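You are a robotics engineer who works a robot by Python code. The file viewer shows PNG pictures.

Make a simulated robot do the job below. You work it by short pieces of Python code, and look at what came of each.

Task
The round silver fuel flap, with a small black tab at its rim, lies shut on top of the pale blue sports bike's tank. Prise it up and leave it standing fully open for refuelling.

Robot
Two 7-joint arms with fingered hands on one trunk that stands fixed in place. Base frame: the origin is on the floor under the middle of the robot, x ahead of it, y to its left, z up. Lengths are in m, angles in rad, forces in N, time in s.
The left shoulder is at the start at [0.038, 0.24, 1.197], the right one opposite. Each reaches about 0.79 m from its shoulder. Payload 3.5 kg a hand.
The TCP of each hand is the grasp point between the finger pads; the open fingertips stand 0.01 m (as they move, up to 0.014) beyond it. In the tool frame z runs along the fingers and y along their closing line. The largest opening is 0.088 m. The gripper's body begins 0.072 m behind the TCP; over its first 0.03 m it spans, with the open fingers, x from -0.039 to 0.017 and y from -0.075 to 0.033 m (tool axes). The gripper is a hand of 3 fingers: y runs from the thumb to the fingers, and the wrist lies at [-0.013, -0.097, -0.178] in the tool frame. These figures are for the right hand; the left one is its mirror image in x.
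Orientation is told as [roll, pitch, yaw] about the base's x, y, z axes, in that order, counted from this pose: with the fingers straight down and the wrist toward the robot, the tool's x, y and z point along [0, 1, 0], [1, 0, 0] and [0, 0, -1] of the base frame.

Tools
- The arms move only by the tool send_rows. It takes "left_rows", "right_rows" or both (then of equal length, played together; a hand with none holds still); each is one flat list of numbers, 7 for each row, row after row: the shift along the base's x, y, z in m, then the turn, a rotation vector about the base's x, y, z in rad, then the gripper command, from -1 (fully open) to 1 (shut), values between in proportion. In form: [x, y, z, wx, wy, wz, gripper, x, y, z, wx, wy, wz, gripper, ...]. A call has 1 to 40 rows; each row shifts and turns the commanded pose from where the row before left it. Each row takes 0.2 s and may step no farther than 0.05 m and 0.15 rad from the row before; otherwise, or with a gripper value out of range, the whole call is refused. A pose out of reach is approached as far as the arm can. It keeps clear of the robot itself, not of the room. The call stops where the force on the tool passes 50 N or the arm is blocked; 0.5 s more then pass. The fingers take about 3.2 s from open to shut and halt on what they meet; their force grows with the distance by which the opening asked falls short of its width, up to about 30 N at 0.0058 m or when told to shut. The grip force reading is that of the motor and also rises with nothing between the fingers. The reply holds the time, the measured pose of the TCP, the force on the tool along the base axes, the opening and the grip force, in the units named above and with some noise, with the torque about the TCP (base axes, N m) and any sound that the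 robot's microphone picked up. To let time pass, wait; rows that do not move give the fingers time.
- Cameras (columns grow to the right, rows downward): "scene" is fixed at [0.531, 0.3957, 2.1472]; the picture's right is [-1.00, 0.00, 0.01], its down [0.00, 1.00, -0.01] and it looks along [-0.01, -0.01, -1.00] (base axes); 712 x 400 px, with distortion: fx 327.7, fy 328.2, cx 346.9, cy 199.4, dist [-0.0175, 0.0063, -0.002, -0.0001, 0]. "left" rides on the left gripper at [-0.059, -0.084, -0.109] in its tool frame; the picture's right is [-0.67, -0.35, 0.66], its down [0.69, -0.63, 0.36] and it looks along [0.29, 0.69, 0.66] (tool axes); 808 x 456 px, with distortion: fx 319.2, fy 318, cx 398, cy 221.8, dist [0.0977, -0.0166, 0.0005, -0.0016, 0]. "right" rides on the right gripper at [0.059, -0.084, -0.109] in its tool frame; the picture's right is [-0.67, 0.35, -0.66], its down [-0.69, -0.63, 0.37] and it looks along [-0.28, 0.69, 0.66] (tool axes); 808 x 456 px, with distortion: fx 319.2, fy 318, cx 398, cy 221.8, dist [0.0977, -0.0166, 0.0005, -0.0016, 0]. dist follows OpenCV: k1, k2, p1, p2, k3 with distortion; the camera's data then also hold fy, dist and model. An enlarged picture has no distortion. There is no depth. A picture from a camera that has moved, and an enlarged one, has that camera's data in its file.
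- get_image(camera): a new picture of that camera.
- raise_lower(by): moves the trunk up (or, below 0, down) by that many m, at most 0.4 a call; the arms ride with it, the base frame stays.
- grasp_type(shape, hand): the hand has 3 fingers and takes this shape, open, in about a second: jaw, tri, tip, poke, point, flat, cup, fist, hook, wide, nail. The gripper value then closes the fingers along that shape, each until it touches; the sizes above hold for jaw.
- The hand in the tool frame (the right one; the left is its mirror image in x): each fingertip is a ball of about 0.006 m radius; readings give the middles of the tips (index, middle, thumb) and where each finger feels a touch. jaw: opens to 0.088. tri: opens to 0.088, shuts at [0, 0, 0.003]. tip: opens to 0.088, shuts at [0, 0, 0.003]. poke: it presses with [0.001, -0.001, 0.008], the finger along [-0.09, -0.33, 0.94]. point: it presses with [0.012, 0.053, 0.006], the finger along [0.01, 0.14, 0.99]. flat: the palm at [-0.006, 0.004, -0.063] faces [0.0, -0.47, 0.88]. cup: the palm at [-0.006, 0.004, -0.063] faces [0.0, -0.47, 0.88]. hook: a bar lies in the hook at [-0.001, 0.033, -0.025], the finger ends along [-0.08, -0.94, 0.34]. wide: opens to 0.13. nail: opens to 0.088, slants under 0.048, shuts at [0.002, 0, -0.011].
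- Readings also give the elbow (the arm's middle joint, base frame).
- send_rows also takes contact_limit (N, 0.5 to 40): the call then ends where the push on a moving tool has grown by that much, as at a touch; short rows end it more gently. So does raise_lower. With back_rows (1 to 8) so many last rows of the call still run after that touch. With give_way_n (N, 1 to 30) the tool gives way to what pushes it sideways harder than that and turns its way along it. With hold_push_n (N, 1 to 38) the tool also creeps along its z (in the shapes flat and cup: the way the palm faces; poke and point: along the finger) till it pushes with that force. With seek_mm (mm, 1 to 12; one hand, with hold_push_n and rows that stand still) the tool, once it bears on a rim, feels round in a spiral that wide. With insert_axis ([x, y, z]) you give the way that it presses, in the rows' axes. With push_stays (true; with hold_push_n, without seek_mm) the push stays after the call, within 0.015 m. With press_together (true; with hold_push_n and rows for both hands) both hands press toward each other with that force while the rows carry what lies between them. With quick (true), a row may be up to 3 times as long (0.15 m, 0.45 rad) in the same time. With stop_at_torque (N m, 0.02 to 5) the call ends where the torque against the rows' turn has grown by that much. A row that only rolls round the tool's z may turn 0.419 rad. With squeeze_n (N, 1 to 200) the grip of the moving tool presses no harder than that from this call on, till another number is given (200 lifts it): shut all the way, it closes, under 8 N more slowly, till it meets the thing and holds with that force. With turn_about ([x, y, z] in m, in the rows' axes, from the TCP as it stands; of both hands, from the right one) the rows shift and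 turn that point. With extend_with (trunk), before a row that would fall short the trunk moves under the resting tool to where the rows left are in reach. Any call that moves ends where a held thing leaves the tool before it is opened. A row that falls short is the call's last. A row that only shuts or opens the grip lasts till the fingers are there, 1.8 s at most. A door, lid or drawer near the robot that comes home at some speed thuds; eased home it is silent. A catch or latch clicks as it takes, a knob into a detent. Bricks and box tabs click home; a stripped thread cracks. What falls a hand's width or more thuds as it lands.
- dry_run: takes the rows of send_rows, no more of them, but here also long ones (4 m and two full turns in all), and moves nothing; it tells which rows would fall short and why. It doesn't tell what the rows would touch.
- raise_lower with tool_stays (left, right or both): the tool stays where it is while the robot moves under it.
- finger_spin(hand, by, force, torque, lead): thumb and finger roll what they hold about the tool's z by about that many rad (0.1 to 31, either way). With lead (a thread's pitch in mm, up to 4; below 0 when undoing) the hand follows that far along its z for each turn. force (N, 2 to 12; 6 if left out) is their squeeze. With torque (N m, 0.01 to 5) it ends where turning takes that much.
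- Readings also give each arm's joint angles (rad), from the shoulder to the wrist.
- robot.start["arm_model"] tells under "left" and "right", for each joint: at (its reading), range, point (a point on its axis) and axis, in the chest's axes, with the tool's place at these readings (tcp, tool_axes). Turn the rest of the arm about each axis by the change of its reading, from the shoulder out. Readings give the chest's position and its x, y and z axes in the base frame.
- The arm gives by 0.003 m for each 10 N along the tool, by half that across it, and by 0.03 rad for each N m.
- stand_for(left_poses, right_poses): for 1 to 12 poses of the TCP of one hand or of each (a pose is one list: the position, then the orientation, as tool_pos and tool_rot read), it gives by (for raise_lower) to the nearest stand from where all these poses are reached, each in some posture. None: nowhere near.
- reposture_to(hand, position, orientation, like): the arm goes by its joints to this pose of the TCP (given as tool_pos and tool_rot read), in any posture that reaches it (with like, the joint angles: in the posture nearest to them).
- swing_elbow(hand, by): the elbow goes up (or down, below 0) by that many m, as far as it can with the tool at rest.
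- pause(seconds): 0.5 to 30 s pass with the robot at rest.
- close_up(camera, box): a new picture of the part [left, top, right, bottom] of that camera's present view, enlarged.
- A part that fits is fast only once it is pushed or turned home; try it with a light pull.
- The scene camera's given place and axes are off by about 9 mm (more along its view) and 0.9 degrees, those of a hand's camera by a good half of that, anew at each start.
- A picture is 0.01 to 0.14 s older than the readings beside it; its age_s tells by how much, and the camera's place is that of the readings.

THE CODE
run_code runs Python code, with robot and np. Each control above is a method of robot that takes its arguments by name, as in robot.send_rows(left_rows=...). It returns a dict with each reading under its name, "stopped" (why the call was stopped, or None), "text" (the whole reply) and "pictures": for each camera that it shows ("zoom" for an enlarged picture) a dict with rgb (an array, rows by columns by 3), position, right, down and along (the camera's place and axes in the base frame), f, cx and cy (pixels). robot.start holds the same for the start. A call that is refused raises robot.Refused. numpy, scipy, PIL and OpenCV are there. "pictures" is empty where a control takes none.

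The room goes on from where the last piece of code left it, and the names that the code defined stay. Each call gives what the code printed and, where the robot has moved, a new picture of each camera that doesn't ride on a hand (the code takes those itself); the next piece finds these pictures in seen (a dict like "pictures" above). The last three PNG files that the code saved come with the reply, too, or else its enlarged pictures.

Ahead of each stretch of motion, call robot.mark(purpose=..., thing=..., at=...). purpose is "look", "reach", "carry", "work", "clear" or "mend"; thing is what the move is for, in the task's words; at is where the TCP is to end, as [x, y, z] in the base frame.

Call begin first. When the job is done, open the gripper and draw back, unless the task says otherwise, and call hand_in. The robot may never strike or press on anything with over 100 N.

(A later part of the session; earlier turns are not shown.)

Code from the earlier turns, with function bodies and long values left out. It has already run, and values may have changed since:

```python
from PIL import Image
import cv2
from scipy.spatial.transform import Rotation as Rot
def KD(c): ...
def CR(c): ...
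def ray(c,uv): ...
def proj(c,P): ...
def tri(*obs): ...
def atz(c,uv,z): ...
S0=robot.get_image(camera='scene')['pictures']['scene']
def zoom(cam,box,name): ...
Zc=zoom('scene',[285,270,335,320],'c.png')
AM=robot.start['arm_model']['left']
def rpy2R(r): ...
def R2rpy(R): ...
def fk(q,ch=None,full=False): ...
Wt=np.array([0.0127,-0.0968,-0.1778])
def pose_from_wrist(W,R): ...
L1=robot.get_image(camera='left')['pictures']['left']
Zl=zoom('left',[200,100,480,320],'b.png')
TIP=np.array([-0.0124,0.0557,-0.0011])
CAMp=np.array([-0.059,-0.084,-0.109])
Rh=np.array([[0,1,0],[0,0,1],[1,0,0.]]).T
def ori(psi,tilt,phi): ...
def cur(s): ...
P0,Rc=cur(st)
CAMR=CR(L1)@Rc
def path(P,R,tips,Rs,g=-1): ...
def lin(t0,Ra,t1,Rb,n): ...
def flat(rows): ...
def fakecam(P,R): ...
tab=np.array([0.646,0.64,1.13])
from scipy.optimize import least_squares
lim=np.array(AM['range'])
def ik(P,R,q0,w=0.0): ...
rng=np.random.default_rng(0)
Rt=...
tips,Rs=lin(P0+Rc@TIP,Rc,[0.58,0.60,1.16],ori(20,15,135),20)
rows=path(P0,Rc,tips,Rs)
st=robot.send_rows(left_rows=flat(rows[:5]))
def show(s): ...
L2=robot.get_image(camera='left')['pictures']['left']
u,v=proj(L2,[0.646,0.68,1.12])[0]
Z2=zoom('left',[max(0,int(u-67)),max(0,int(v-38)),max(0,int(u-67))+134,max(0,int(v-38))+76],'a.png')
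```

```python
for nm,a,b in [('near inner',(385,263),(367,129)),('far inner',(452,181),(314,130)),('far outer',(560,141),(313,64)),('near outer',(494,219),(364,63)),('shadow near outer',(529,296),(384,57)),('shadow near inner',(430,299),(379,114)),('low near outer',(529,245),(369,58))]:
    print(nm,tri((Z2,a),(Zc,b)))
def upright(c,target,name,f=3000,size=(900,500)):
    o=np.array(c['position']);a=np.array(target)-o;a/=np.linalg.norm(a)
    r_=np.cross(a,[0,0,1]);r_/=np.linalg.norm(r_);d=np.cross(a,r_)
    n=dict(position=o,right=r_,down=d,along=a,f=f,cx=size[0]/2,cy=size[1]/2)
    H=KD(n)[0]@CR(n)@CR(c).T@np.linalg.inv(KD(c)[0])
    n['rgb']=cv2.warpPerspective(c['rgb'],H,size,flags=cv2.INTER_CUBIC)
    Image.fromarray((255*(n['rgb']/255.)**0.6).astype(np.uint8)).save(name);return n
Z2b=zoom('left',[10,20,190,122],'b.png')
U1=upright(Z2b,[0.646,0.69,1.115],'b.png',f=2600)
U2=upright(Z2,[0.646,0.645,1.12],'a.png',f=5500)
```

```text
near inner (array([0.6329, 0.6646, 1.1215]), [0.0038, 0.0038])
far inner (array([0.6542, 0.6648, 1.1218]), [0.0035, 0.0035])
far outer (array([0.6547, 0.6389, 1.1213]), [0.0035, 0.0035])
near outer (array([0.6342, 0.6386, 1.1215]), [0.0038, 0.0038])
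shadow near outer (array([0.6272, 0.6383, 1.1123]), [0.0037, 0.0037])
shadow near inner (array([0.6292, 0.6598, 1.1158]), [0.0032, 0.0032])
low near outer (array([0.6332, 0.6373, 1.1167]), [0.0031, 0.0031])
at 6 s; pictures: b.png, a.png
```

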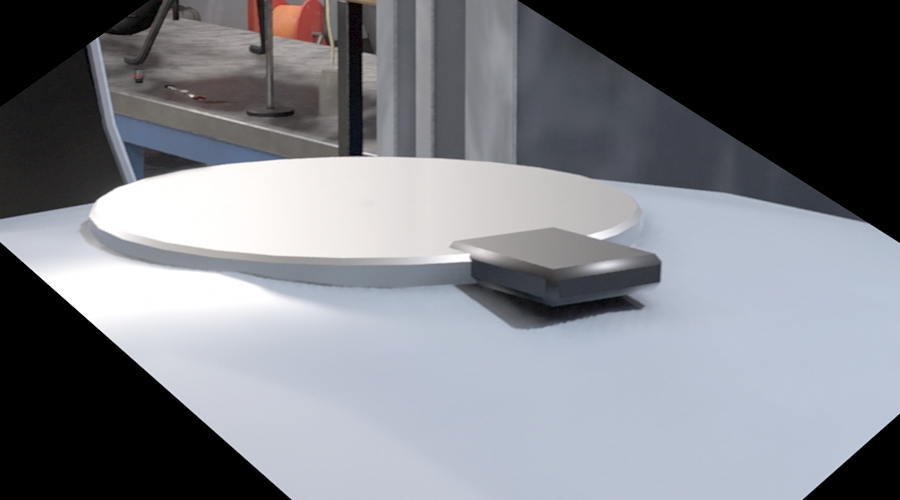

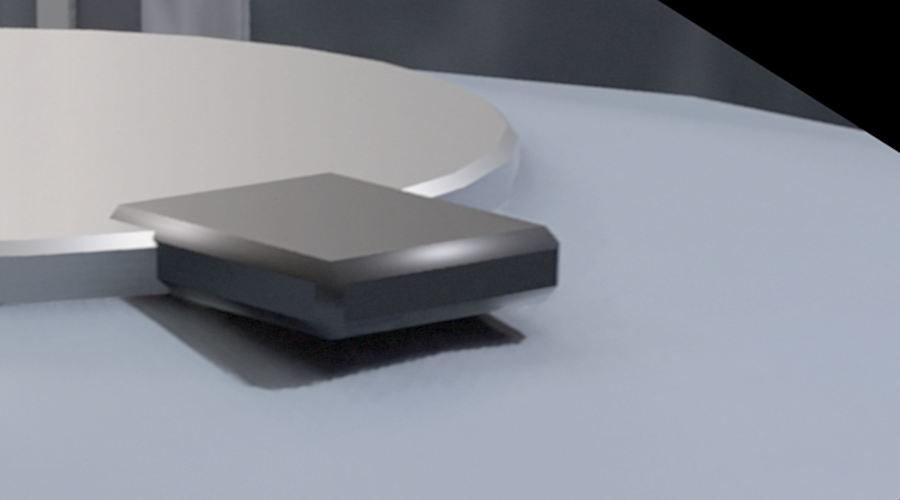

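```python
TIP=np.array(st['left_fingertips'][0])
P0,Rc=cur(st);q0=np.array(st['left_joint angles'])
pre=np.array([0.625,0.60,1.15])
for o in [(25,15,130),(25,20,120),(20,20,120)]:
    Rt=ori(*o)
    for n in (18,28,40):
        tips,Rs=lin(P0+Rc@TIP,Rc,pre,Rt,n)
        print(o,n,robot.dry_run(left_rows=flat(path(P0,Rc,tips,Rs)))['text'].split('\n')[0][:200])
Rt=ori(25,17,128)
for seed in ([2.01,0.66,0.85,1.01,-0.35,-1.87,2.6],[1.86,0.83,0.49,1.,0.2,-2.1,2.8]):
    q1,e=ik(pre-Rt@TIP,Rt,np.array(seed),w=0.01);print(q1,e)
    for s in np.linspace(0,1,11):
        p,r,pts=fk(q0+(q1-q0)*s,full=True);print(round(s,1),(p+r@TIP).round(3),'cam',(p+r@CAMp).round(3),'elb',pts[3].round(3),'wr',pts[5].round(3))
```

```text
(25, 15, 130) 18 left hand would fall short: row 14, 15, 16, 17, 18 (row 14: joint 2, 7 at its end (1 is at the shoulder); short by 0.017 m and 0.14 rad; another posture of the arm reaches the last pose; with extend_w
(25, 15, 130) 28 left hand would fall short: row 21, 22, 23, 24, 25, 26, 27, 28 (row 21: joint 2, 7 at its end (1 is at the shoulder); short by 0.012 m and 0.087 rad; another posture of the arm reaches the last pose; 
(25, 15, 130) 40 left hand would fall short: row 29, 30, 31, 32, 33, 34, 35, 36, 37, 38, 39, 40 (row 29: joint 2, 7 at its end (1 is at the shoulder); short by 0.003 m and 0.035 rad; another posture of the arm reaches
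(25, 20, 120) 18 left hand would fall short: row 14, 15, 16, 17, 18 (row 14: joint 2, 7 at its end (1 is at the shoulder); short by 0.007 m and 0.052 rad; another posture of the arm reaches the last pose; with extend_
(25, 20, 120) 28 left hand would fall short: row 22, 23, 24, 25, 26, 27, 28 (row 22: joint 2, 7 at its end (1 is at the shoulder); short by 0.01 m and 0.07 rad; another posture of the arm reaches the last pose; with e
(25, 20, 120) 40 left hand would fall short: row 31, 32, 33, 34, 35, 36, 37, 38, 39, 40 (row 31: joint 2, 7 at its end (1 is at the shoulder); short by 0.007 m and 0.052 rad; another posture of the arm reaches the las
(20, 20, 120) 18 left hand would fall short: row 15, 16, 17, 18 (row 15: joint 2, 7 at its end (1 is at the shoulder); short by 0.007 m and 0.052 rad; another posture of the arm reaches the last pose; with extend_with
(20, 20, 120) 28 left hand would fall short: row 23, 24, 25, 26, 27, 28 (row 23: joint 2, 7 at its end (1 is at the shoulder); short by 0.003 m and 0.035 rad; another posture of the arm reaches the last pose; with ext
(20, 20, 120) 40 left hand would fall short: row 33, 34, 35, 36, 37, 38, 39, 40 (row 33: joint 2, 7 at its end (1 is at the shoulder); short by 0.004 m and 0.035 rad; another posture of the arm reaches the last pose; 
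[ 2.0044  0.5589  0.7676  1.1354 -0.4283 -1.9715  2.5989] 3.046182310324773e-05
0.0 [0.483 0.385 1.077] cam [0.381 0.315 1.209] elb [0.169 0.526 1.053] wr [0.326 0.388 1.25 ]
0.1 [0.498 0.471 1.134] cam [0.382 0.386 1.244] elb [0.171 0.534 1.017] wr [0.301 0.445 1.257]
0.2 [0.495 0.561 1.167] cam [0.378 0.463 1.264] elb [0.185 0.536 0.982] wr [0.285 0.498 1.248]
0.3 [0.487 0.644 1.17 ] cam [0.377 0.537 1.265] elb [0.212 0.53  0.951] wr [0.284 0.545 1.229]
0.4 [0.485 0.709 1.147] cam [0.386 0.599 1.25 ] elb [0.249 0.516 0.928] wr [0.299 0.58  1.204]
0.5 [0.497 0.748 1.11 ] cam [0.41  0.642 1.227] elb [0.291 0.494 0.917] wr [0.331 0.6   1.181]
0.6 [0.523 0.759 1.074] cam [0.447 0.661 1.206] elb [0.335 0.463 0.918] wr [0.377 0.602 1.166]
0.7 [0.557 0.743 1.054] cam [0.494 0.654 1.198] elb [0.376 0.426 0.933] wr [0.43  0.584 1.167]
0.8 [0.591 0.708 1.058] cam [0.54  0.623 1.209] elb [0.41  0.382 0.96 ] wr [0.481 0.546 1.185]
0.9 [0.616 0.658 1.09 ] cam [0.578 0.57  1.243] elb [0.432 0.333 0.997] wr [0.523 0.489 1.221]
1.0 [0.625 0.6   1.15 ] cam [0.596 0.5   1.298] elb [0.44  0.282 1.041] wr [0.547 0.417 1.272]
[ 1.8813  0.7366  0.4563  1.1275  0.0921 -2.244   2.9003] 3.519380554208761e-05
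0.0 [0.483 0.385 1.077] cam [0.381 0.315 1.209] elb [0.169 0.526 1.053] wr [0.326 0.388 1.25 ]
0.1 [0.5   0.464 1.118] cam [0.391 0.38  1.236] elb [0.171 0.533 1.022] wr [0.312 0.439 1.254]
0.2 [0.505 0.544 1.141] cam [0.398 0.449 1.251] elb [0.184 0.535 0.991] wr [0.305 0.487 1.247]
0.3 [0.507 0.615 1.141] cam [0.407 0.514 1.253] elb [0.207 0.532 0.964] wr [0.31  0.528 1.232]
0.4 [0.512 0.67  1.125] cam [0.422 0.568 1.244] elb [0.238 0.522 0.943] wr [0.328 0.558 1.213]
0.5 [0.526 0.705 1.1  ] cam [0.447 0.606 1.23 ] elb [0.275 0.505 0.931] wr [0.358 0.575 1.197]
0.6 [0.548 0.717 1.077] cam [0.48  0.625 1.217] elb [0.314 0.482 0.928] wr [0.398 0.576 1.187]
0.7 [0.574 0.709 1.066] cam [0.517 0.622 1.213] elb [0.352 0.452 0.937] wr [0.443 0.56  1.188]
0.8 [0.6   0.685 1.072] cam [0.554 0.599 1.224] elb [0.386 0.416 0.957] wr [0.487 0.527 1.202]
0.9 [0.619 0.647 1.1  ] cam [0.582 0.557 1.253] elb [0.413 0.376 0.986] wr [0.524 0.479 1.231]
1.0 [0.625 0.6   1.15 ] cam [0.596 0.5   1.298] elb [0.429 0.333 1.023] wr [0.547 0.417 1.272]
at 6 s; pictures: scene
```

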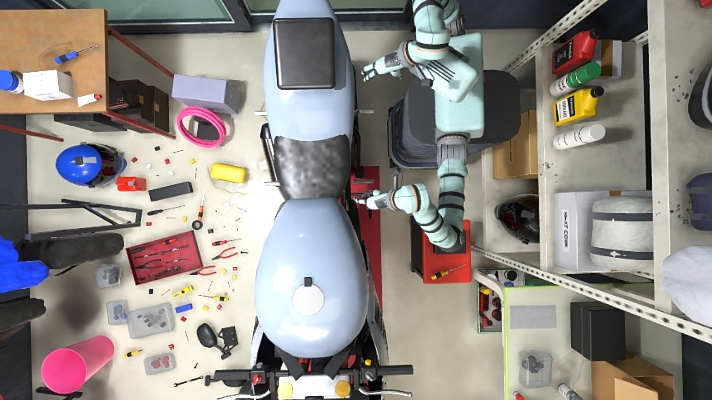

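```python
def ik3(P,R,q0,q3):
    def f(q):
        p,r=fk(q);return np.r_[(p-P)*5,Rot.from_matrix(r@R.T).as_rotvec(),(q[1]-q3)]
    s=least_squares(f,q0,max_nfev=60)
    return s.x,np.linalg.norm(s.fun)
Rt=ori(25,17,128)
tips,Rs=lin(P0+Rc@TIP,Rc,pre,Rt,18)
q=q0.copy();keep={}
for q2 in np.arange(1.8,0.3,-0.15):
    q,e=ik3(P0,Rc,q,q2);print(q.round(2),round(e,4),fk(q,full=True)[2][3].round(3));keep[round(q2,2)]=q
for q2 in (1.05,0.75):
    q=keep[q2]
    print(q2)
    for t,R in list(zip(tips,Rs))[1::2]:
        q,e=ik3(t-R@TIP,R,q,q2);print(q.round(2),round(e,4),fk(q,full=True)[2][3].round(3))
```

```text
[ 0.18  1.8   1.12  1.94  2.58 -2.28  2.11] 0.0 [0.17  0.526 1.049]
[ 0.93  1.65  0.54  1.97  2.83 -2.72  2.48] 0.0 [0.219 0.524 1.018]
[ 1.01  1.54  0.53  2.    3.17 -3.14  2.88] 0.0605 [0.241 0.52  0.996]
[ 0.98  1.46  0.6   2.03  3.12 -3.14  2.86] 0.1624 [0.25  0.518 0.973]
[ 0.96  1.38  0.66  2.07  3.07 -3.14  2.84] 0.2631 [0.258 0.514 0.95 ]
[ 0.94  1.29  0.71  2.11  3.01 -3.14  2.8 ] 0.3624 [0.267 0.508 0.927]
[ 0.94  1.2   0.76  2.15  2.95 -3.14  2.76] 0.4601 [0.276 0.499 0.903]
[ 0.93  1.1   0.8   2.19  2.88 -3.14  2.72] 0.556 [0.285 0.487 0.88 ]
[ 0.94  1.    0.84  2.24  2.8  -3.14  2.65] 0.6496 [0.295 0.471 0.856]
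[ 0.95  0.89  0.87  2.3   2.7  -3.14  2.58] 0.7398 [0.306 0.45  0.832]
1.05
[ 0.97  1.26  0.7   2.11  2.85 -3.14  2.92] 0.325 [0.275 0.504 0.921]
[ 1.01  1.22  0.66  2.1   2.67 -3.14  3.03] 0.2885 [0.286 0.497 0.918]
[ 1.08  1.19  0.59  2.07  2.48 -3.14  3.13] 0.252 [0.301 0.488 0.918]
[ 1.17  1.15  0.5   2.01  2.26 -3.14  3.23] 0.2127 [0.319 0.477 0.922]
[ 1.27  1.11  0.41  1.92  2.04 -3.14  3.33] 0.1663 [0.34  0.462 0.931]
[ 1.4   1.08  0.31  1.79  1.83 -3.14  3.43] 0.1073 [0.361 0.445 0.947]
[ 1.53  1.05  0.2   1.62  1.65 -3.14  3.57] 0.031 [0.377 0.429 0.971]
[ 1.65  1.05  0.09  1.41  1.91 -3.52  4.13] 0.0 [0.386 0.417 0.996]
[ 1.81  1.05 -0.04  1.12  2.07 -3.8   4.59] 0.0 [0.391 0.404 1.031]
0.75
[ 0.97  1.05  0.78  2.2   2.69 -3.14  2.79] 0.51 [0.297 0.477 0.873]
[ 1.04  1.    0.74  2.18  2.46 -3.14  2.86] 0.461 [0.315 0.463 0.87 ]
[ 1.14  0.93  0.67  2.15  2.18 -3.14  2.89] 0.4049 [0.34  0.443 0.872]
[ 1.29  0.83  0.61  2.07  1.81 -3.14  2.85] 0.3312 [0.376 0.407 0.883]
[ 1.54  0.69  0.59  1.91  1.32 -3.14  2.72] 0.2182 [0.419 0.352 0.923]
[ 1.61  0.71  0.53  1.78  1.21 -3.14  2.93] 0.0921 [0.423 0.351 0.945]
[ 1.66  0.75  0.45  1.62  0.89 -2.88  2.94] 0.0 [0.423 0.355 0.964]
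[ 1.74  0.75  0.43  1.41  0.47 -2.53  2.86] 0.0 [0.427 0.347 0.986]
[ 1.87  0.75  0.43  1.13  0.13 -2.26  2.92] 0.0 [0.428 0.337 1.022]
at 6 s; pictures: none, as the robot has not moved
```

```python
from scipy.spatial.transform import RotationSpline
from scipy.interpolate import CubicSpline
def spline(ts,Rl,n,knots=None):
    k=np.array(knots) if knots is not None else np.linspace(0,1,len(ts))
    cs=CubicSpline(k,np.array(ts),bc_type='natural');rs=RotationSpline(k,Rot.from_matrix(np.array(Rl)))
    ss=np.arange(1,n+1)/n
    return list(cs(ss)),list(rs(ss).as_matrix())
print(Rot.from_matrix(Rc@Rh.T).as_euler('xyz',degrees=True))
for via,vo in [([0.58,0.54,1.17],(25,15,55)),([0.58,0.54,1.19],(25,0,55)),([0.60,0.56,1.18],(10,10,70)),([0.60,0.58,1.19],(35,10,50)),([0.60,0.58,1.17],(20,25,65))]:
  for o in [(25,17,128),(20,20,115)]:
    tips,Rs=spline([P0+Rc@TIP,via,pre],[Rc,ori(*vo),ori(*o)],26,[0,0.55,1])
    rows=path(P0,Rc,tips,Rs)
    print(vo,o,np.linalg.norm(rows[:,3:6],axis=1).max().round(3),robot.dry_run(left_rows=flat(rows))['text'].split('\n')[0][:170])
print(robot.dry_run(left_rows=flat(rows)).keys())
```

```text
[-107.0196   68.8095  -74.3018]
(25, 15, 55) (25, 17, 128) 0.121 every row is in reach
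(25, 15, 55) (20, 20, 115) 0.12 every row is in reach
(25, 0, 55) (25, 17, 128) 0.139 every row is in reach
(25, 0, 55) (20, 20, 115) 0.141 every row is in reach
(10, 10, 70) (25, 17, 128) 0.114 every row is in reach
(10, 10, 70) (20, 20, 115) 0.116 every row is in reach
(35, 10, 50) (25, 17, 128) 0.134 every row is in reach
(35, 10, 50) (20, 20, 115) 0.135 every row is in reach
(20, 25, 65) (25, 17, 128) 0.105 every row is in reach
(20, 25, 65) (20, 20, 115) 0.106 every row is in reach
dict_keys(['stopped', 'text', 'every row is in reach', 'left fingertips at the last pose, as now bent (base frame)', 'pictures'])
at 6 s; pictures: scene
```

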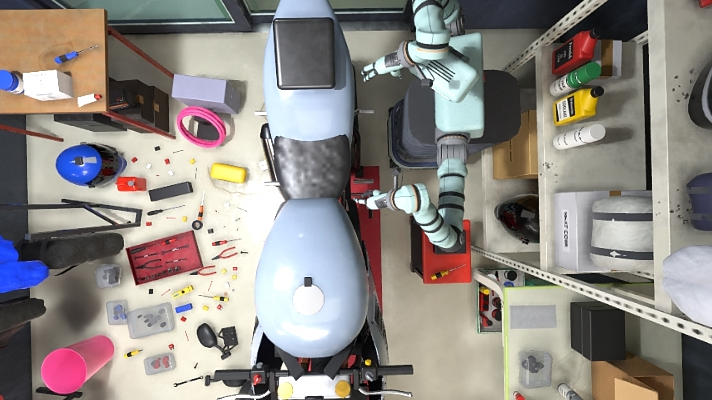

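```python
HP=np.array([TIP,[0.024,0.03,-0.03],[0.024,-0.01,-0.03],[0.039,0.033,-0.072],[0.039,-0.075,-0.072],[-0.017,-0.075,-0.072],[-0.07,-0.1,-0.109],[0.06,-0.0968,-0.178],[0.013,-0.15,-0.14]])
Rt=ori(25,17,128)
pre=np.array([0.628,0.605,1.145])
tips,Rs=spline([P0+Rc@TIP,[0.585,0.555,1.175],pre],[Rc,ori(20,23,65),Rt],22,[0,0.55,1])
rowsA=path(P0,Rc,tips,Rs)
print(np.linalg.norm(rowsA[:,:3],axis=1).max(),np.linalg.norm(rowsA[:,3:6],axis=1).max())
def tankz(p):
    u=1-((p[:,0]-0.645)/0.21)**2-((p[:,1]-0.70)/0.34)**2
    return np.where(u>0,0.9+0.217*np.abs(u)**0.4,0.88)
for t,R in zip(tips,Rs):
    p=t-R@TIP+HP@R.T;print(t.round(3),(p[:,2]-tankz(p)).round(2))
H=np.array([0.641,0.755,1.118])
def arc(th,r,x=0.641): 
    a=np.radians(th);return np.array([x,H[1]-r*np.cos(a),H[2]+r*np.sin(a)])
t2=[arc(0,0.124)]+[arc(t,r) for t,r in [(15,0.122),(30,0.122),(45,0.121),(60,0.118),(75,0.113),(90,0.108),(105,0.105),(118,0.10)]]
R2=[Rt]+[ori(25,17-40*t/110,128-15*t/110) for t in (15,30,45,60,75,90,105,118)]
print(robot.dry_run(left_rows=flat(path(P0,Rc,tips+t2,Rs+R2)))['text'])
```

```text
0.019544152551358114 0.12523200654265162
[0.494 0.404 1.086] [0.21 0.22 0.22 0.25 0.26 0.28 0.33 0.35 0.33]
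[0.503 0.42  1.097] [0.22 0.23 0.23 0.26 0.26 0.28 0.33 0.34 0.32]
[0.512 0.436 1.108] [0.23 0.24 0.23 0.27 0.25 0.28 0.33 0.33 0.31]
[0.522 0.452 1.119] [0.13 0.24 0.23 0.27 0.25 0.27 0.33 0.32 0.3 ]
[0.531 0.467 1.129] [0.11 0.25 0.24 0.27 0.24 0.27 0.32 0.31 0.29]
[0.539 0.482 1.139] [0.1  0.17 0.24 0.28 0.24 0.27 0.32 0.3  0.28]
[0.548 0.496 1.147] [0.09 0.14 0.24 0.28 0.23 0.27 0.32 0.28 0.27]
[0.556 0.509 1.155] [0.09 0.12 0.16 0.28 0.23 0.27 0.31 0.27 0.26]
[0.564 0.522 1.162] [0.09 0.11 0.12 0.2  0.23 0.27 0.31 0.26 0.25]
[0.571 0.534 1.167] [0.09 0.09 0.1  0.16 0.23 0.27 0.31 0.25 0.25]
[0.578 0.544 1.172] [0.08 0.09 0.08 0.14 0.23 0.27 0.32 0.25 0.25]
[0.584 0.554 1.175] [0.08 0.08 0.08 0.12 0.23 0.19 0.33 0.25 0.25]
[0.59  0.563 1.176] [0.08 0.07 0.07 0.11 0.13 0.16 0.34 0.25 0.26]
[0.596 0.57  1.176] [0.08 0.07 0.07 0.1  0.11 0.15 0.35 0.25 0.27]
[0.601 0.577 1.175] [0.07 0.06 0.06 0.09 0.11 0.15 0.26 0.26 0.28]
[0.605 0.582 1.173] [0.07 0.06 0.06 0.08 0.11 0.15 0.25 0.27 0.3 ]
[0.61  0.587 1.17 ] [0.07 0.06 0.07 0.08 0.11 0.15 0.24 0.28 0.32]
[0.614 0.591 1.166] [0.06 0.05 0.07 0.07 0.12 0.16 0.24 0.3  0.34]
[0.617 0.595 1.161] [0.05 0.05 0.07 0.07 0.12 0.16 0.24 0.31 0.36]
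[0.621 0.599 1.156] [0.05 0.05 0.07 0.06 0.13 0.16 0.24 0.33 0.31]
[0.625 0.602 1.151] [0.04 0.04 0.07 0.06 0.13 0.16 0.23 0.34 0.28]
[0.628 0.605 1.145] [0.04 0.04 0.07 0.06 0.14 0.16 0.23 0.35 0.27]
every row is in reach
left fingertips at the last pose, as now bent (base frame): [[0.639, 0.801, 1.208], [0.625, 0.726, 1.19], [0.625, 0.768, 1.21]]
at 6 s; pictures: scene
```

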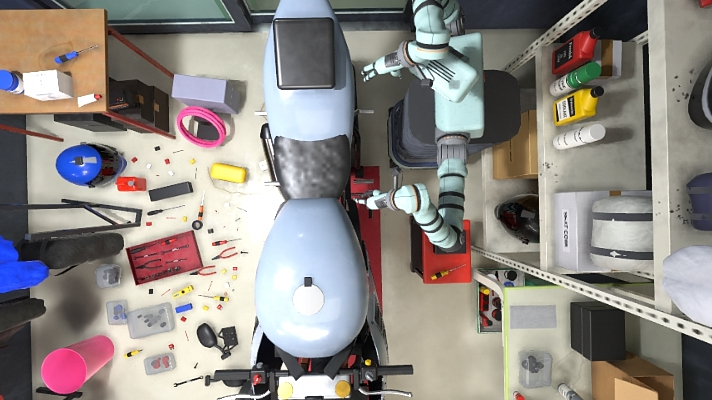

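```python
robot.mark(purpose='reach',thing='black tab of the fuel flap',at=[float(x) for x in pre-Rt@TIP])
st=robot.send_rows(left_rows=flat(rowsA));show(st)
L3=robot.get_image(camera='left')['pictures']['left'];Image.fromarray(L3['rgb']).save('left.png')
def zat(cam,c,P,w,name):
    u,v=proj(c,P)[0];Hh,Ww=c['rgb'].shape[:2];h=int(w*Hh/Ww)
    l=int(np.clip(u-w/2,0,Ww-w));t=int(np.clip(v-h/2,0,Hh-h))
    return zoom(cam,[l,t,l+w,t+h],name)
Z3=zat('left',L3,[0.642,0.635,1.125],220,'a.png')
S3=zat('scene',S0,[0.63,0.65,1.13],120,'b.png')
```

```text
clock: 11.8
left_tool_pos: [0.6533, 0.5638, 1.1662]
left_tool_rot: [-1.2, 0.625, 2.228]
left_ft_force: [-0.1, 0.7, -0.1]
left_moment: [0.0, 0.0, 0.03]
left_grip_width: 0.0001
left_finger_force: 0.1
left_shape: point
left_fingertips: [[-0.0118, 0.0528, -0.0003], [0.0081, -0.0064, -0.0477], [-0.0144, 0.0258, -0.0225]]
left_joint angles: [1.857, 0.766, 0.422, 1.141, 0.169, -2.272, 2.932]
left_elbow: [0.4243, 0.3416, 1.0185]
left joints allow a turn about the tool's z of: [2.618, -0.524]
trunk travel left (down, up): [-0.075, 0.379]
chest position: [0.0849, 0.0012, 0.9786]
chest axes: [[0.9281, -0.0005, -0.3724], [0.0, 1.0, -0.0011], [0.3724, 0.001, 0.9281]]
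TIP [0.6263 0.6053 1.1443] stopped None
at 12 s; pictures: scene, left.png, a.png, b.png
```

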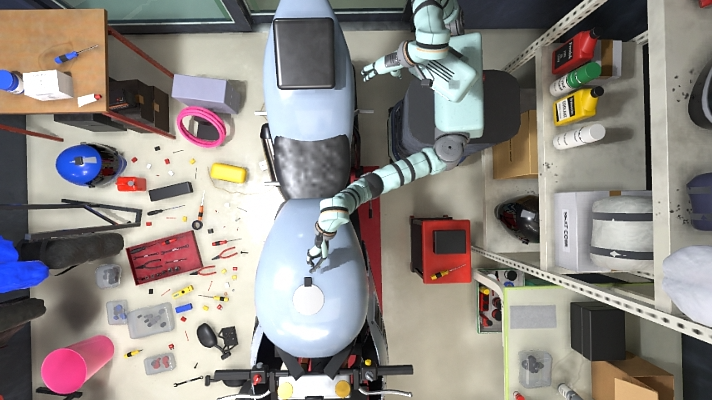

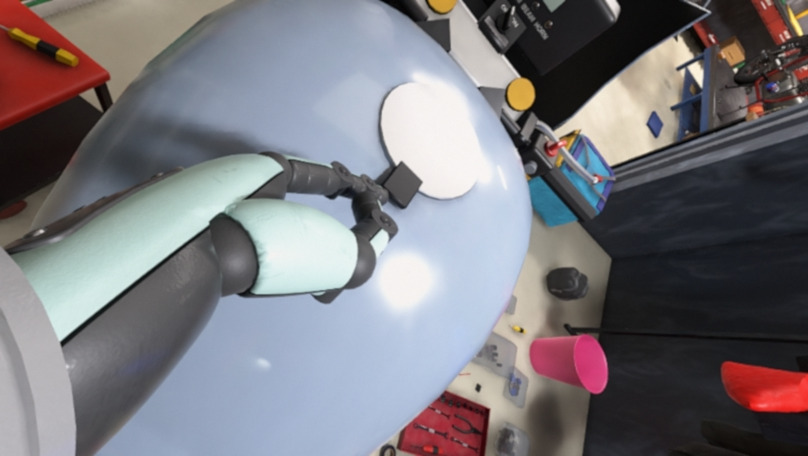

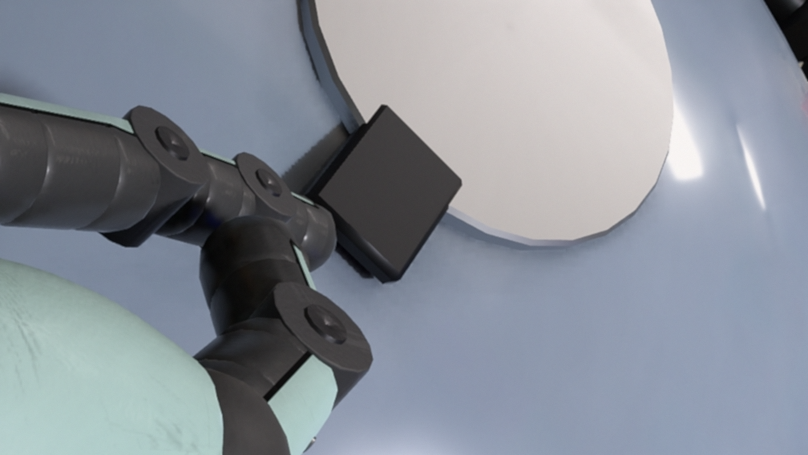

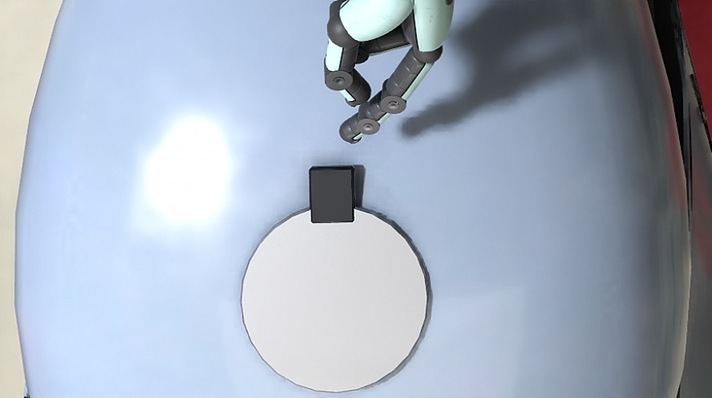

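```python
P,R=cur(st);tp=P+R@TIP
print('tip proj',proj(S3,tp),proj(Z3,tp))
S3b=zoom('scene',[290,255,340,295],'b.png')
Z3b=zat('left',L3,tp,100,'a.png')
print(proj(S3b,tp),proj(Z3b,tp))
print('tip seen',atz(S3,(350,132),tp[2]),tri((S3,(350,132)),(Z3,(303,235))),tp)
for nm,a,b,c in [('near inner',(385,263),(367,129),(385,107)),('far inner',(452,181),(314,130),(460,181)),('far outer',(560,141),(313,64),(392,265)),('near outer',(494,219),(364,63),(317,194))]:
    print(nm,tri((Z2,a),(Z3,c)),tri((Zc,b),(Z3,c)),atz(Zc,b,1.1215))
```

```text
tip proj [[366.3969 121.3874]] [[314.3423 244.2001]]
[[343.3394 144.833 ]] [[407.1378 233.2078]]
tip seen [0.6348 0.6108 1.1443] (array([0.6316, 0.6148, 1.1289]), [0.0048, 0.0048]) [0.6263 0.6053 1.1443]
near inner (array([0.6241, 0.6552, 1.1235]), [0.0022, 0.0022]) (array([0.6326, 0.6662, 1.1081]), [0.0046, 0.0046]) [0.6359 0.6623 1.1215]
far inner (array([0.6444, 0.6547, 1.124 ]), [0.0022, 0.0022]) (array([0.6549, 0.6678, 1.1056]), [0.0041, 0.0041]) [0.6569 0.6627 1.1215]
far outer (array([0.643 , 0.6282, 1.1243]), [0.0015, 0.0015]) (array([0.6553, 0.6429, 1.1002]), [0.0048, 0.0048]) [0.6573 0.6365 1.1215]
near outer (array([0.624 , 0.6288, 1.124 ]), [0.0019, 0.0019]) (array([0.6337, 0.6407, 1.1044]), [0.0052, 0.0052]) [0.6371 0.6362 1.1215]
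at 12 s; pictures: b.png, a.png
```

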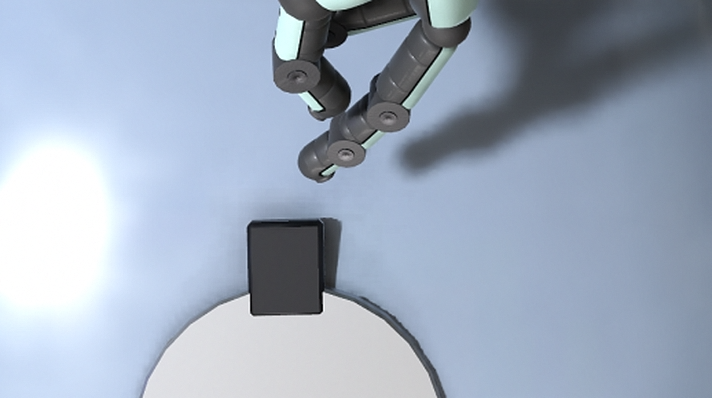

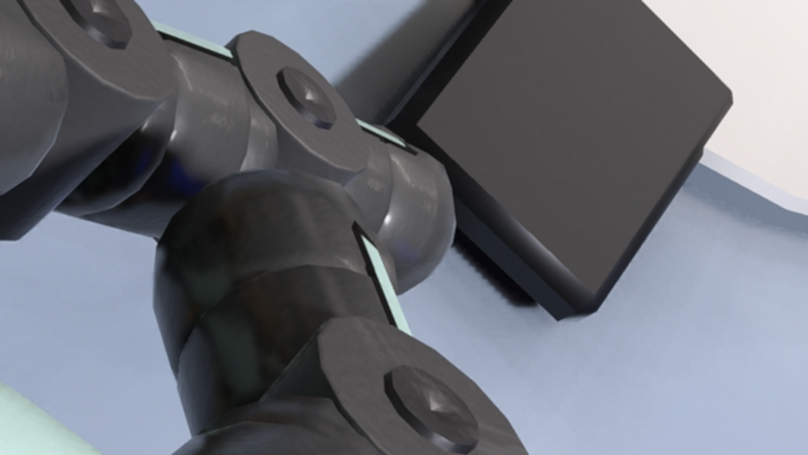

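```python
def fixrot(c,uv,Pt):
    o,d=ray(c,uv);e=Pt-o;e/=np.linalg.norm(e);return Rot.from_rotvec(np.cross(d,e)).as_matrix()
def app(c,M):
    n=dict(c)
    for k in('right','down','along'): n[k]=M@np.array(c[k])
    return n
Ms=fixrot(S3b,(316,161),tp);Ml=fixrot(Z3b,(385,222),tp)
Mtool=R.T@Ml@R
Z2c=app(Z2,Rc@Mtool@Rc.T);Z3c=app(Z3,Ml);Zcc=app(Zc,Ms)
for nm,a,b,c in [('near inner',(385,263),(367,129),(385,107)),('far inner',(452,181),(314,130),(460,181)),('far outer',(560,141),(313,64),(398,270)),('near outer',(494,219),(364,63),(318,195))]:
    print(nm,tri((Z2c,a),(Z3c,c),(Zcc,b)),tri((Z3c,c),(Zcc,b)))
for nm,uv in [('tab end',(339,57.5)),('rim far',(347,359)),('rim l',(219,235)),('rim r',(468,235))]:
    print(nm,atz(Zcc,uv,1.12))
```

```text
near inner (array([0.6273, 0.6582, 1.1193]), [0.0016, 0.0012, 0.0005]) (array([0.6279, 0.6576, 1.1192]), [0.0005, 0.0005])
far inner (array([0.6483, 0.6583, 1.1195]), [0.0015, 0.0012, 0.0004]) (array([0.6489, 0.6578, 1.1192]), [0.0005, 0.0005])
far outer (array([0.6484, 0.6323, 1.1193]), [0.0016, 0.001, 0.0006]) (array([0.6491, 0.632 , 1.1185]), [0.0002, 0.0002])
near outer (array([0.6279, 0.6319, 1.1195]), [0.0017, 0.0009, 0.0009]) (array([0.6286, 0.6317, 1.1185]), [0.0001, 0.0001])
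tab end [0.6385 0.6292 1.12  ]
rim far [0.6351 0.7483 1.12  ]
rim l [0.6857 0.6991 1.12  ]
rim r [0.5873 0.6995 1.12  ]
at 12 s; pictures: none, as the robot has not moved
```

```python
tA=np.array([0.6375,0.6195,1.124])
robot.mark(purpose='reach',thing='black tab of the fuel flap',at=[float(x) for x in np.array([0.6375,0.621,1.115])-Rt@TIP])
t0=pre.copy()
tips=[t0+(tA-t0)*s for s in (0.2,0.4,0.6,0.8,1.0)]+[tA+np.array([0,0.0001,-0.0008])*k for k in range(1,19)]
rows=path(pre-Rt@TIP,Rt,tips,[Rt]*len(tips))
st=robot.send_rows(left_rows=flat(rows),contact_limit=1.8);show(st)
def look():
    global Lc,Zh,Sh
    Lc=robot.get_image(camera='left')['pictures']['left']
    P,R=cur(st);tp=P+R@TIP
    Zh=zat('left',Lc,tp,200,'a.png');Sh=zoom('scene',[260,260,360,325],'b.png')
look()
```

```text
clock: 15.8
left_tool_pos: [0.6631, 0.5792, 1.1384]
left_tool_rot: [-1.199, 0.623, 2.227]
left_ft_force: [-0.2, 0.1, 1.6]
left_moment: [0.11, 0.04, 0.04]
left_grip_width: 0.0001
left_finger_force: 0.1
left_shape: point
left_fingertips: [[-0.0117, 0.0519, -0.0002], [0.0081, -0.0064, -0.0477], [-0.0144, 0.0258, -0.0225]]
left_touch: [[-0.0103, 0.0583, 0.0037], -, -]
left_joint angles: [1.829, 0.688, 0.585, 1.15, -0.066, -2.091, 2.766]
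left_elbow: [0.4329, 0.327, 1.0038]
left joints allow a turn about the tool's z of: [4.363, -0.524]
trunk travel left (down, up): [-0.076, 0.379]
chest position: [0.0853, 0.0012, 0.9792]
chest axes: [[0.9285, -0.0003, -0.3713], [0.0, 1.0, -0.0009], [0.3713, 0.0009, 0.9285]]
stopped in row 17 (left hand): the force on the tool changed by as much as was asked; the commanded pose now lies on the row's line, as far along as the tool got
TIP [0.6367 0.6201 1.117 ] stopped stopped in row 17 (left hand): the force on the tool changed by as much as was asked; the commanded pose now lies on the row's line, as far along as the tool got
at 16 s; pictures: scene, a.png, b.png
```

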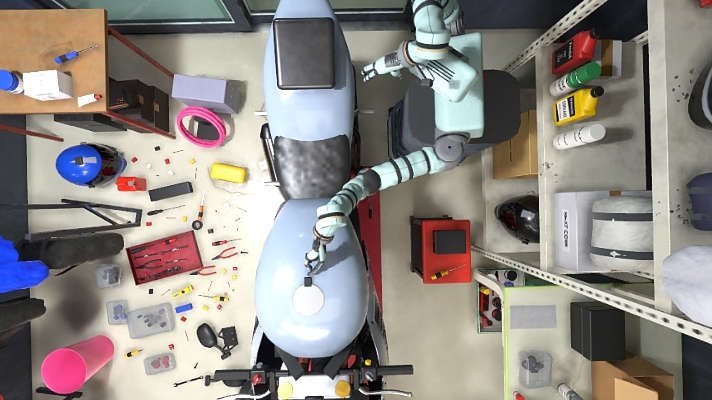

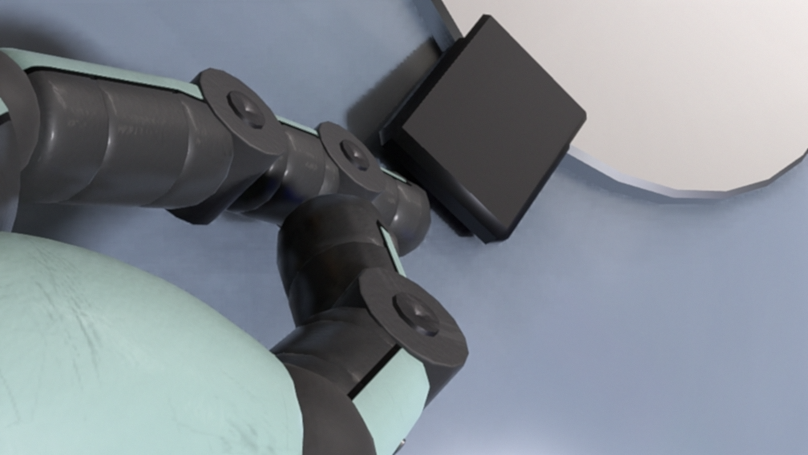

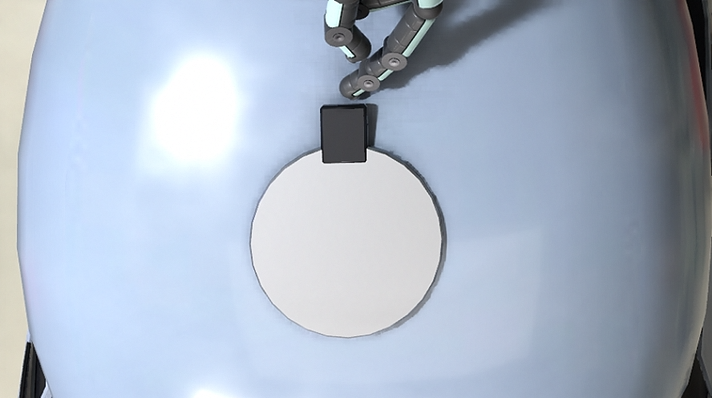

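```python
P,R=cur(st)
robot.mark(purpose='work',thing='black tab of the fuel flap',at=[float(x) for x in P+[0,0.008,0]])
rows=[[0,0.0008,0.00006,0,0,0,-1]]*16
st=robot.send_rows(left_rows=flat(rows),contact_limit=4.5);show(st);look()
P,R=cur(st)
print([P+R@np.array(t) for t in st.get('left_touch',[]) if t is not None and not isinstance(t,str)])
```

```text
clock: 18.3
left_tool_pos: [0.6626, 0.5829, 1.1397]
left_tool_rot: [-1.195, 0.627, 2.23]
left_ft_force: [0.6, -4.2, 2.6]
left_moment: [-0.02, 0.02, 0.06]
left_grip_width: 0.0808
left_finger_force: 0.1
left_shape: point
left_fingertips: [[-0.0113, 0.051, 0.0], [0.0081, -0.0064, -0.0477], [-0.0144, 0.0258, -0.0225]]
left_touch: [[-0.0109, 0.0565, 0.0056], -, -]
left_joint angles: [1.836, 0.698, 0.586, 1.131, -0.07, -2.08, 2.763]
left_elbow: [0.428, 0.3281, 1.0103]
left joints allow a turn about the tool's z of: [4.363, -0.524]
trunk travel left (down, up): [-0.075, 0.379]
chest position: [0.0855, 0.0004, 0.979]
chest axes: [[0.9284, -0.0001, -0.3716], [0.0, 1.0, 0.0], [0.3716, 0.0, 0.9284]]
stopped in row 10 (left hand): the force on the tool changed by as much as was asked; the commanded pose now lies on the row's line, as far along as the tool got
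TIP [0.6368 0.623  1.1183] stopped stopped in row 10 (left hand): the force on the tool changed by as much as was asked; the commanded pose now lies on the row's line, as far along as the tool got
[array([0.639 , 0.6285, 1.1131])]
at 18 s; pictures: scene, a.png, b.png
```

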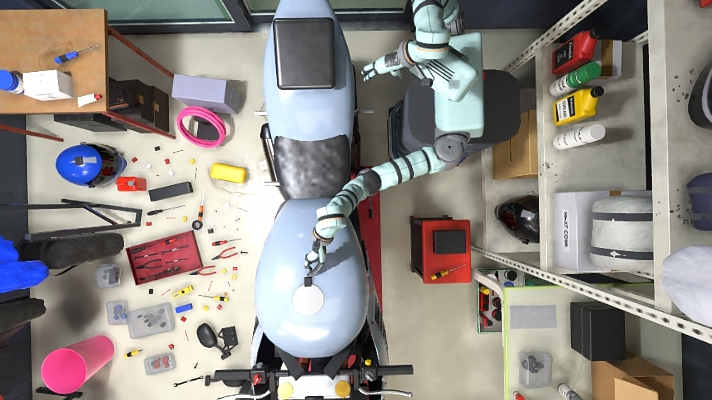

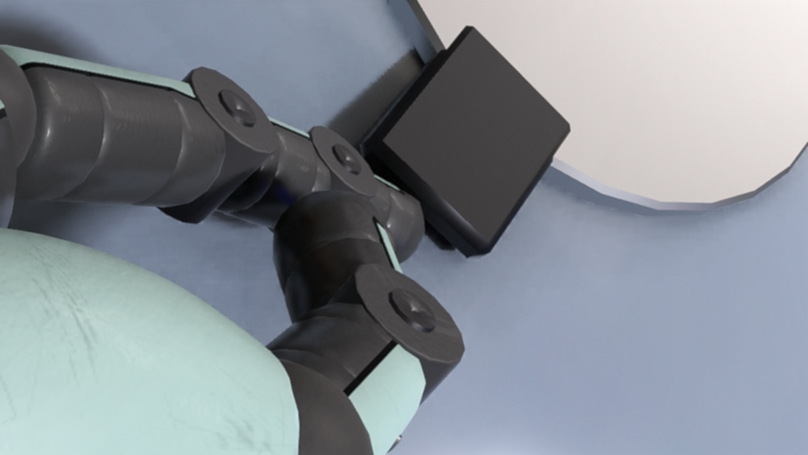

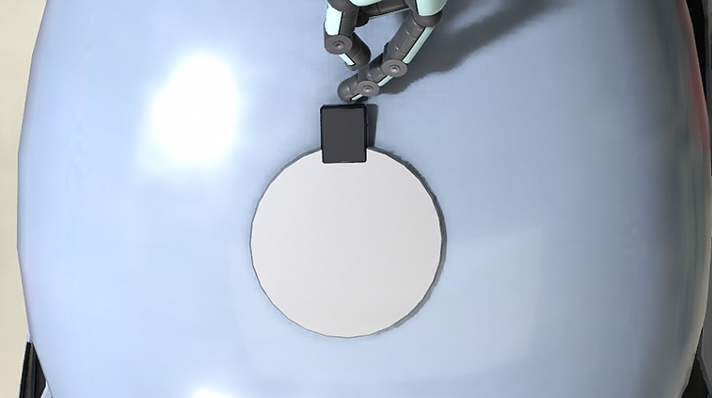

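```python
P,R=cur(st)
c0=P+R@TIP
robot.mark(purpose='work',thing='fuel flap',at=[float(x) for x in P+[0,0.005,0.018]])
offs=[(0.001,0.0),(0.002,0.0004),(0.0025,0.0015),(0.0028,0.003),(0.003,0.005),(0.0032,0.007),(0.0034,0.009),(0.0036,0.011),(0.0039,0.0135),(0.0042,0.016),(0.0046,0.0185),(0.005,0.021)]
tips=[c0+[0,a,b] for a,b in offs]
Rs=[ori(25,17-4*b/0.021,128-3*b/0.021)@Rt.T@R for a,b in offs]
st=robot.send_rows(left_rows=flat(path(P,R,tips,Rs)),contact_limit=14);show(st);look()
def touch():
    P,R=cur(st);print('touch',[P+R@np.array(t) for t in st.get('left_touch',[]) if t is not None and not isinstance(t,str)],'nominal tip',P+R@TIP)
touch();print(c0,tips[-1])
```

```text
clock: 21.1
left_tool_pos: [0.6624, 0.5824, 1.1587]
left_tool_rot: [-1.291, 0.593, 2.165]
left_ft_force: [-0.2, -9.6, 1.8]
left_moment: [-0.11, 0.09, 0.19]
left_grip_width: 0.0808
left_finger_force: 0.0
left_shape: point
left_fingertips: [[-0.0121, 0.0512, -0.0001], [0.0081, -0.0064, -0.0477], [-0.0144, 0.0258, -0.0225]]
left_touch: [[-0.0164, 0.0558, 0.0033], -, -]
left_joint angles: [1.822, 0.714, 0.552, 1.162, -0.066, -2.018, 2.724]
left_elbow: [0.4283, 0.3353, 1.004]
left joints allow a turn about the tool's z of: [6.283, -0.698]
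trunk travel left (down, up): [-0.075, 0.379]
chest position: [0.0853, -0.0009, 0.9787]
chest axes: [[0.9284, 0.0005, -0.3715], [0.0, 1.0, 0.0014], [0.3715, -0.0013, 0.9284]]
TIP [0.6377 0.6248 1.1398] stopped None
touch [array([0.6382, 0.6319, 1.1398])] nominal tip [0.6368 0.6256 1.1387]
[0.6356 0.6243 1.1177] [0.6356 0.6293 1.1387]
at 21 s; pictures: scene, a.png, b.png
```

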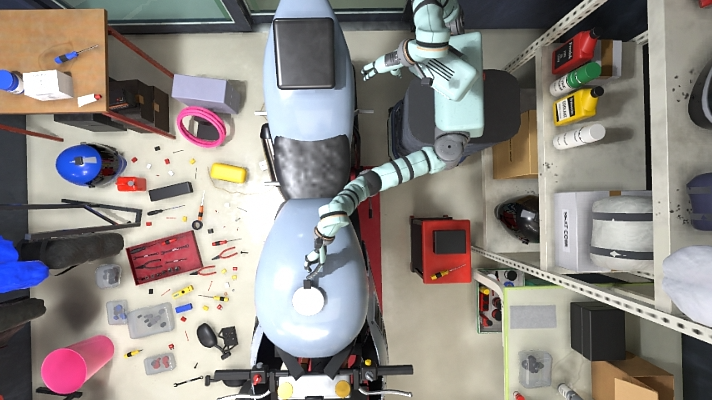

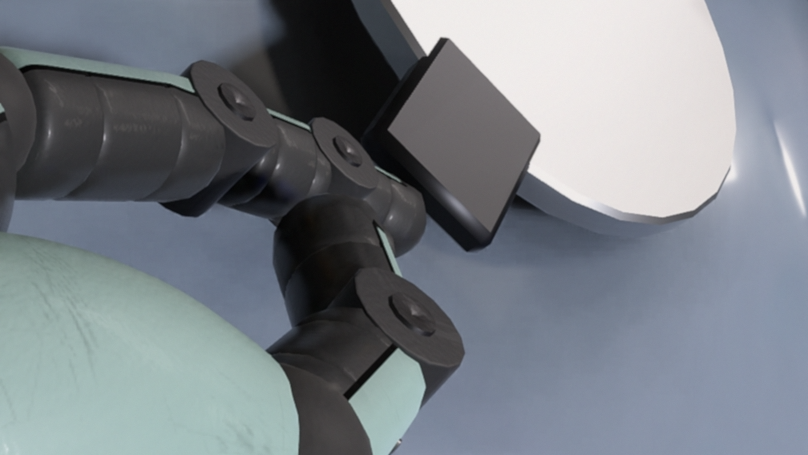

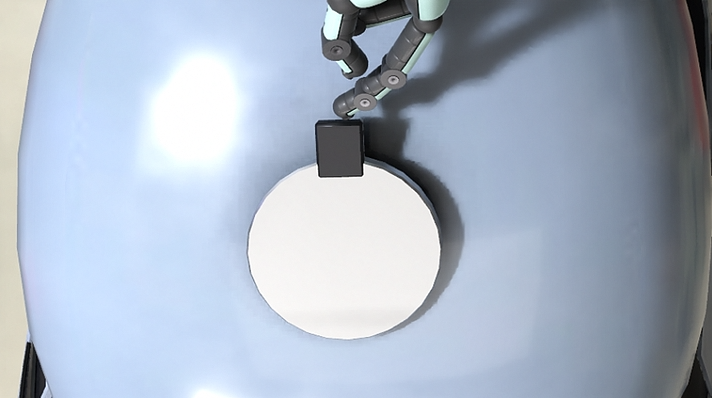

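```python
Pcmd,Rcmd=tips[-1]-Rs[-1]@TIP,Rs[-1]
CT=np.array([-0.016,0.0574,0.003])
H=np.array([0.637,0.749,1.118])
cc=Pcmd+Rcmd@CT;r0=np.hypot(*(cc-H)[1:]);th0=np.degrees(np.arctan2(cc[2]-H[2],H[1]-cc[1]));print(cc,r0,th0)
Rb=ori(25,13,125).T@Rcmd
def Rof(th):
    s=(th-th0)/(110-th0);return ori(25,13-33*s,125-10*s)@Rb
ths=np.linspace(th0,50,12)[1:]
rr=r0+0.002*np.clip((ths-th0)/12,0,1)-0.001*np.clip((ths-30)/20,0,1)
Rs=[Rof(t) for t in ths];tips=[arc(t,r,cc[0])+R_@(TIP-CT) for t,r,R_ in zip(ths,rr,Rs)]
robot.mark(purpose='work',thing='fuel flap',at=[float(x) for x in tips[-1]-Rs[-1]@TIP])
st=robot.send_rows(left_rows=flat(path(Pcmd,Rcmd,tips,Rs)),contact_limit=12);show(st);touch();look()
Image.fromarray(Lc['rgb']).save('left.png')
```

```text
[0.6361 0.6364 1.1387] 0.11453855814405209 10.428102080297814
clock: 25.3
left_tool_pos: [0.6566, 0.6219, 1.2232]
left_tool_rot: [-1.569, 0.542, 2.007]
left_ft_force: [0.5, -0.2, -0.8]
left_moment: [-0.02, 0.02, 0.03]
left_grip_width: 0.0808
left_finger_force: 0.0
left_shape: point
left_fingertips: [[-0.0111, 0.0531, 0.0003], [0.0081, -0.0064, -0.0477], [-0.0144, 0.0258, -0.0225]]
left_touch: [[-0.0145, 0.057, 0.0049], -, -]
left_joint angles: [1.84, 0.85, 0.461, 1.098, -0.063, -1.73, 2.655]
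left_elbow: [0.4156, 0.3669, 1.0238]
left joints allow a turn about the tool's z of: [6.283, -0.873]
trunk travel left (down, up): [-0.075, 0.379]
chest position: [0.0871, 0.0007, 0.979]
chest axes: [[0.9284, -0.0005, -0.3717], [0.0, 1.0, -0.0014], [0.3717, 0.0013, 0.9283]]
TIP [0.6353 0.6685 1.2053] stopped None
touch [array([0.6373, 0.675 , 1.2062])] nominal tip [0.6347 0.6683 1.2061]
at 25 s; pictures: scene, a.png, b.png, left.png
```

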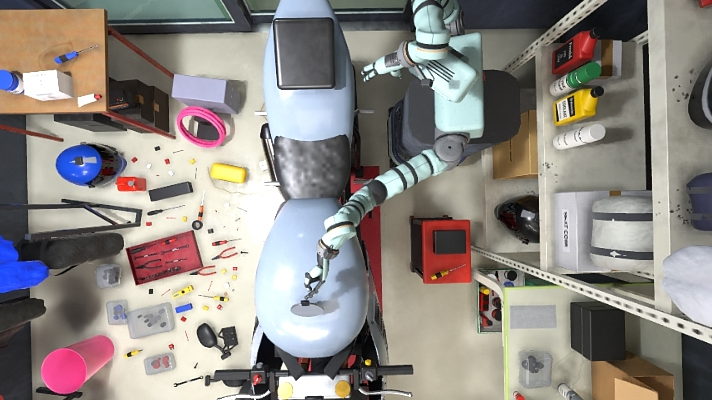

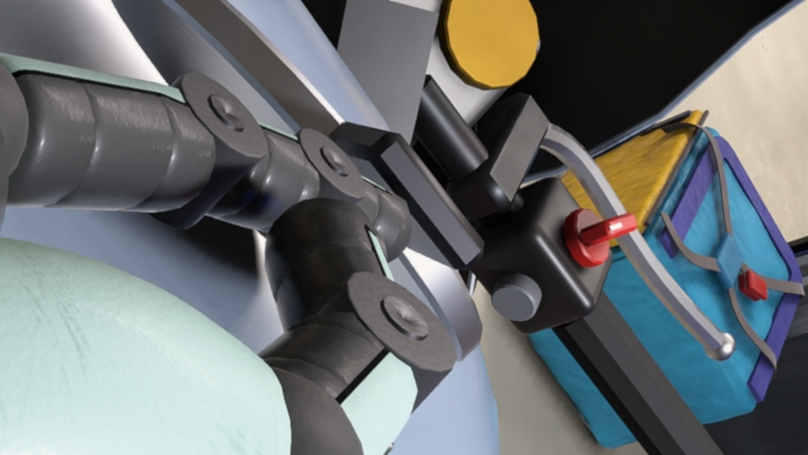

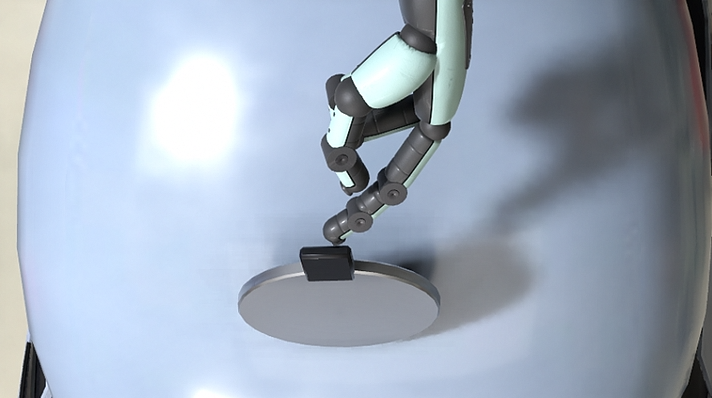

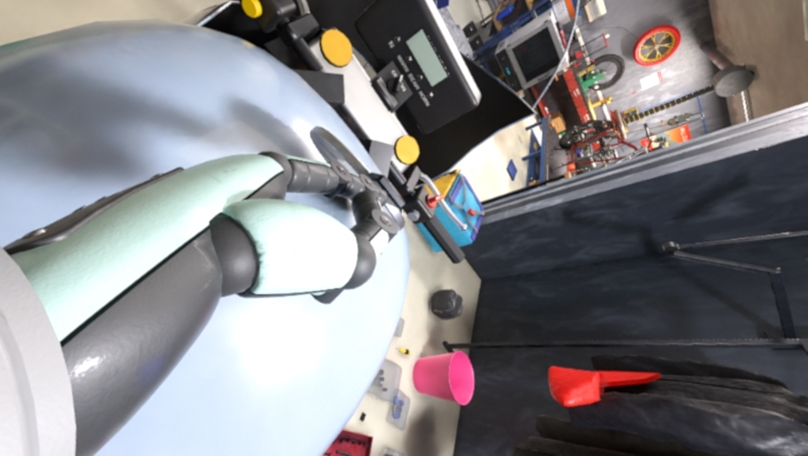

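```python
Pcmd,Rcmd=tips[-1]-Rs[-1]@TIP,Rs[-1]
ths=np.r_[np.arange(54,83,4),85,87,np.arange(88.5,125,1.25)]
r1=rr[-1]
rr2=r1+(0.108-r1)*np.clip((ths-50)/16,0,1)
Rs2=[Rof(t) for t in ths];tips2=[arc(t,r,cc[0])+R_@(TIP-CT) for t,r,R_ in zip(ths,rr2,Rs2)]
rows=path(Pcmd,Rcmd,tips2,Rs2);print(len(rows))
d=robot.dry_run(left_rows=flat(rows));print(d['text'])
if 'every row is in reach' in d['text']:
    k=int(np.argmin(abs(ths-110)))
    robot.mark(purpose='work',thing='fuel flap',at=[float(x) for x in tips2[k]-Rs2[k]@TIP])
    st=robot.send_rows(left_rows=flat(rows),contact_limit=2.5);show(st);touch();look()
    Image.fromarray(Lc['rgb']).save('left.png')
```

```text
40
every row is in reach
left fingertips at the last pose, as now bent (base frame): [[0.637, 0.805, 1.204], [0.621, 0.73, 1.189], [0.622, 0.773, 1.207]]
clock: 31.2
left_tool_pos: [0.6546, 0.7153, 1.2326]
left_tool_rot: [-1.893, 0.424, 1.868]
left_ft_force: [0.5, -0.6, -0.5]
left_moment: [0.0, 0.0, 0.0]
left_grip_width: 0.0002
left_finger_force: 0.1
left_shape: point
left_fingertips: [[-0.0131, 0.0528, 0.0003], [0.0081, -0.0064, -0.0477], [-0.0144, 0.0258, -0.0225]]
left_touch: [[-0.0145, 0.0562, 0.0052], -, -]
left_joint angles: [1.677, 1.073, 0.389, 0.916, -0.07, -1.131, 2.641]
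left_elbow: [0.3744, 0.43, 1.0076]
left joints allow a turn about the tool's z of: [1.222, -1.047]
trunk travel left (down, up): [-0.075, 0.379]
chest position: [0.087, 0.0009, 0.9789]
chest axes: [[0.9284, -0.0005, -0.3717], [0.0, 1.0, -0.0015], [0.3717, 0.0014, 0.9284]]
stopped in row 23 (left hand): the force on the tool changed by as much as was asked; the commanded pose now lies on the row's line, as far along as the tool got
TIP [0.6353 0.7651 1.2223] stopped stopped in row 23 (left hand): the force on the tool changed by as much as was asked; the commanded pose now lies on the row's line, as far along as the tool got
touch [array([0.6381, 0.7704, 1.2235])] nominal tip [0.6353 0.7645 1.221 ]
at 31 s; pictures: scene, a.png, b.png, left.png
```

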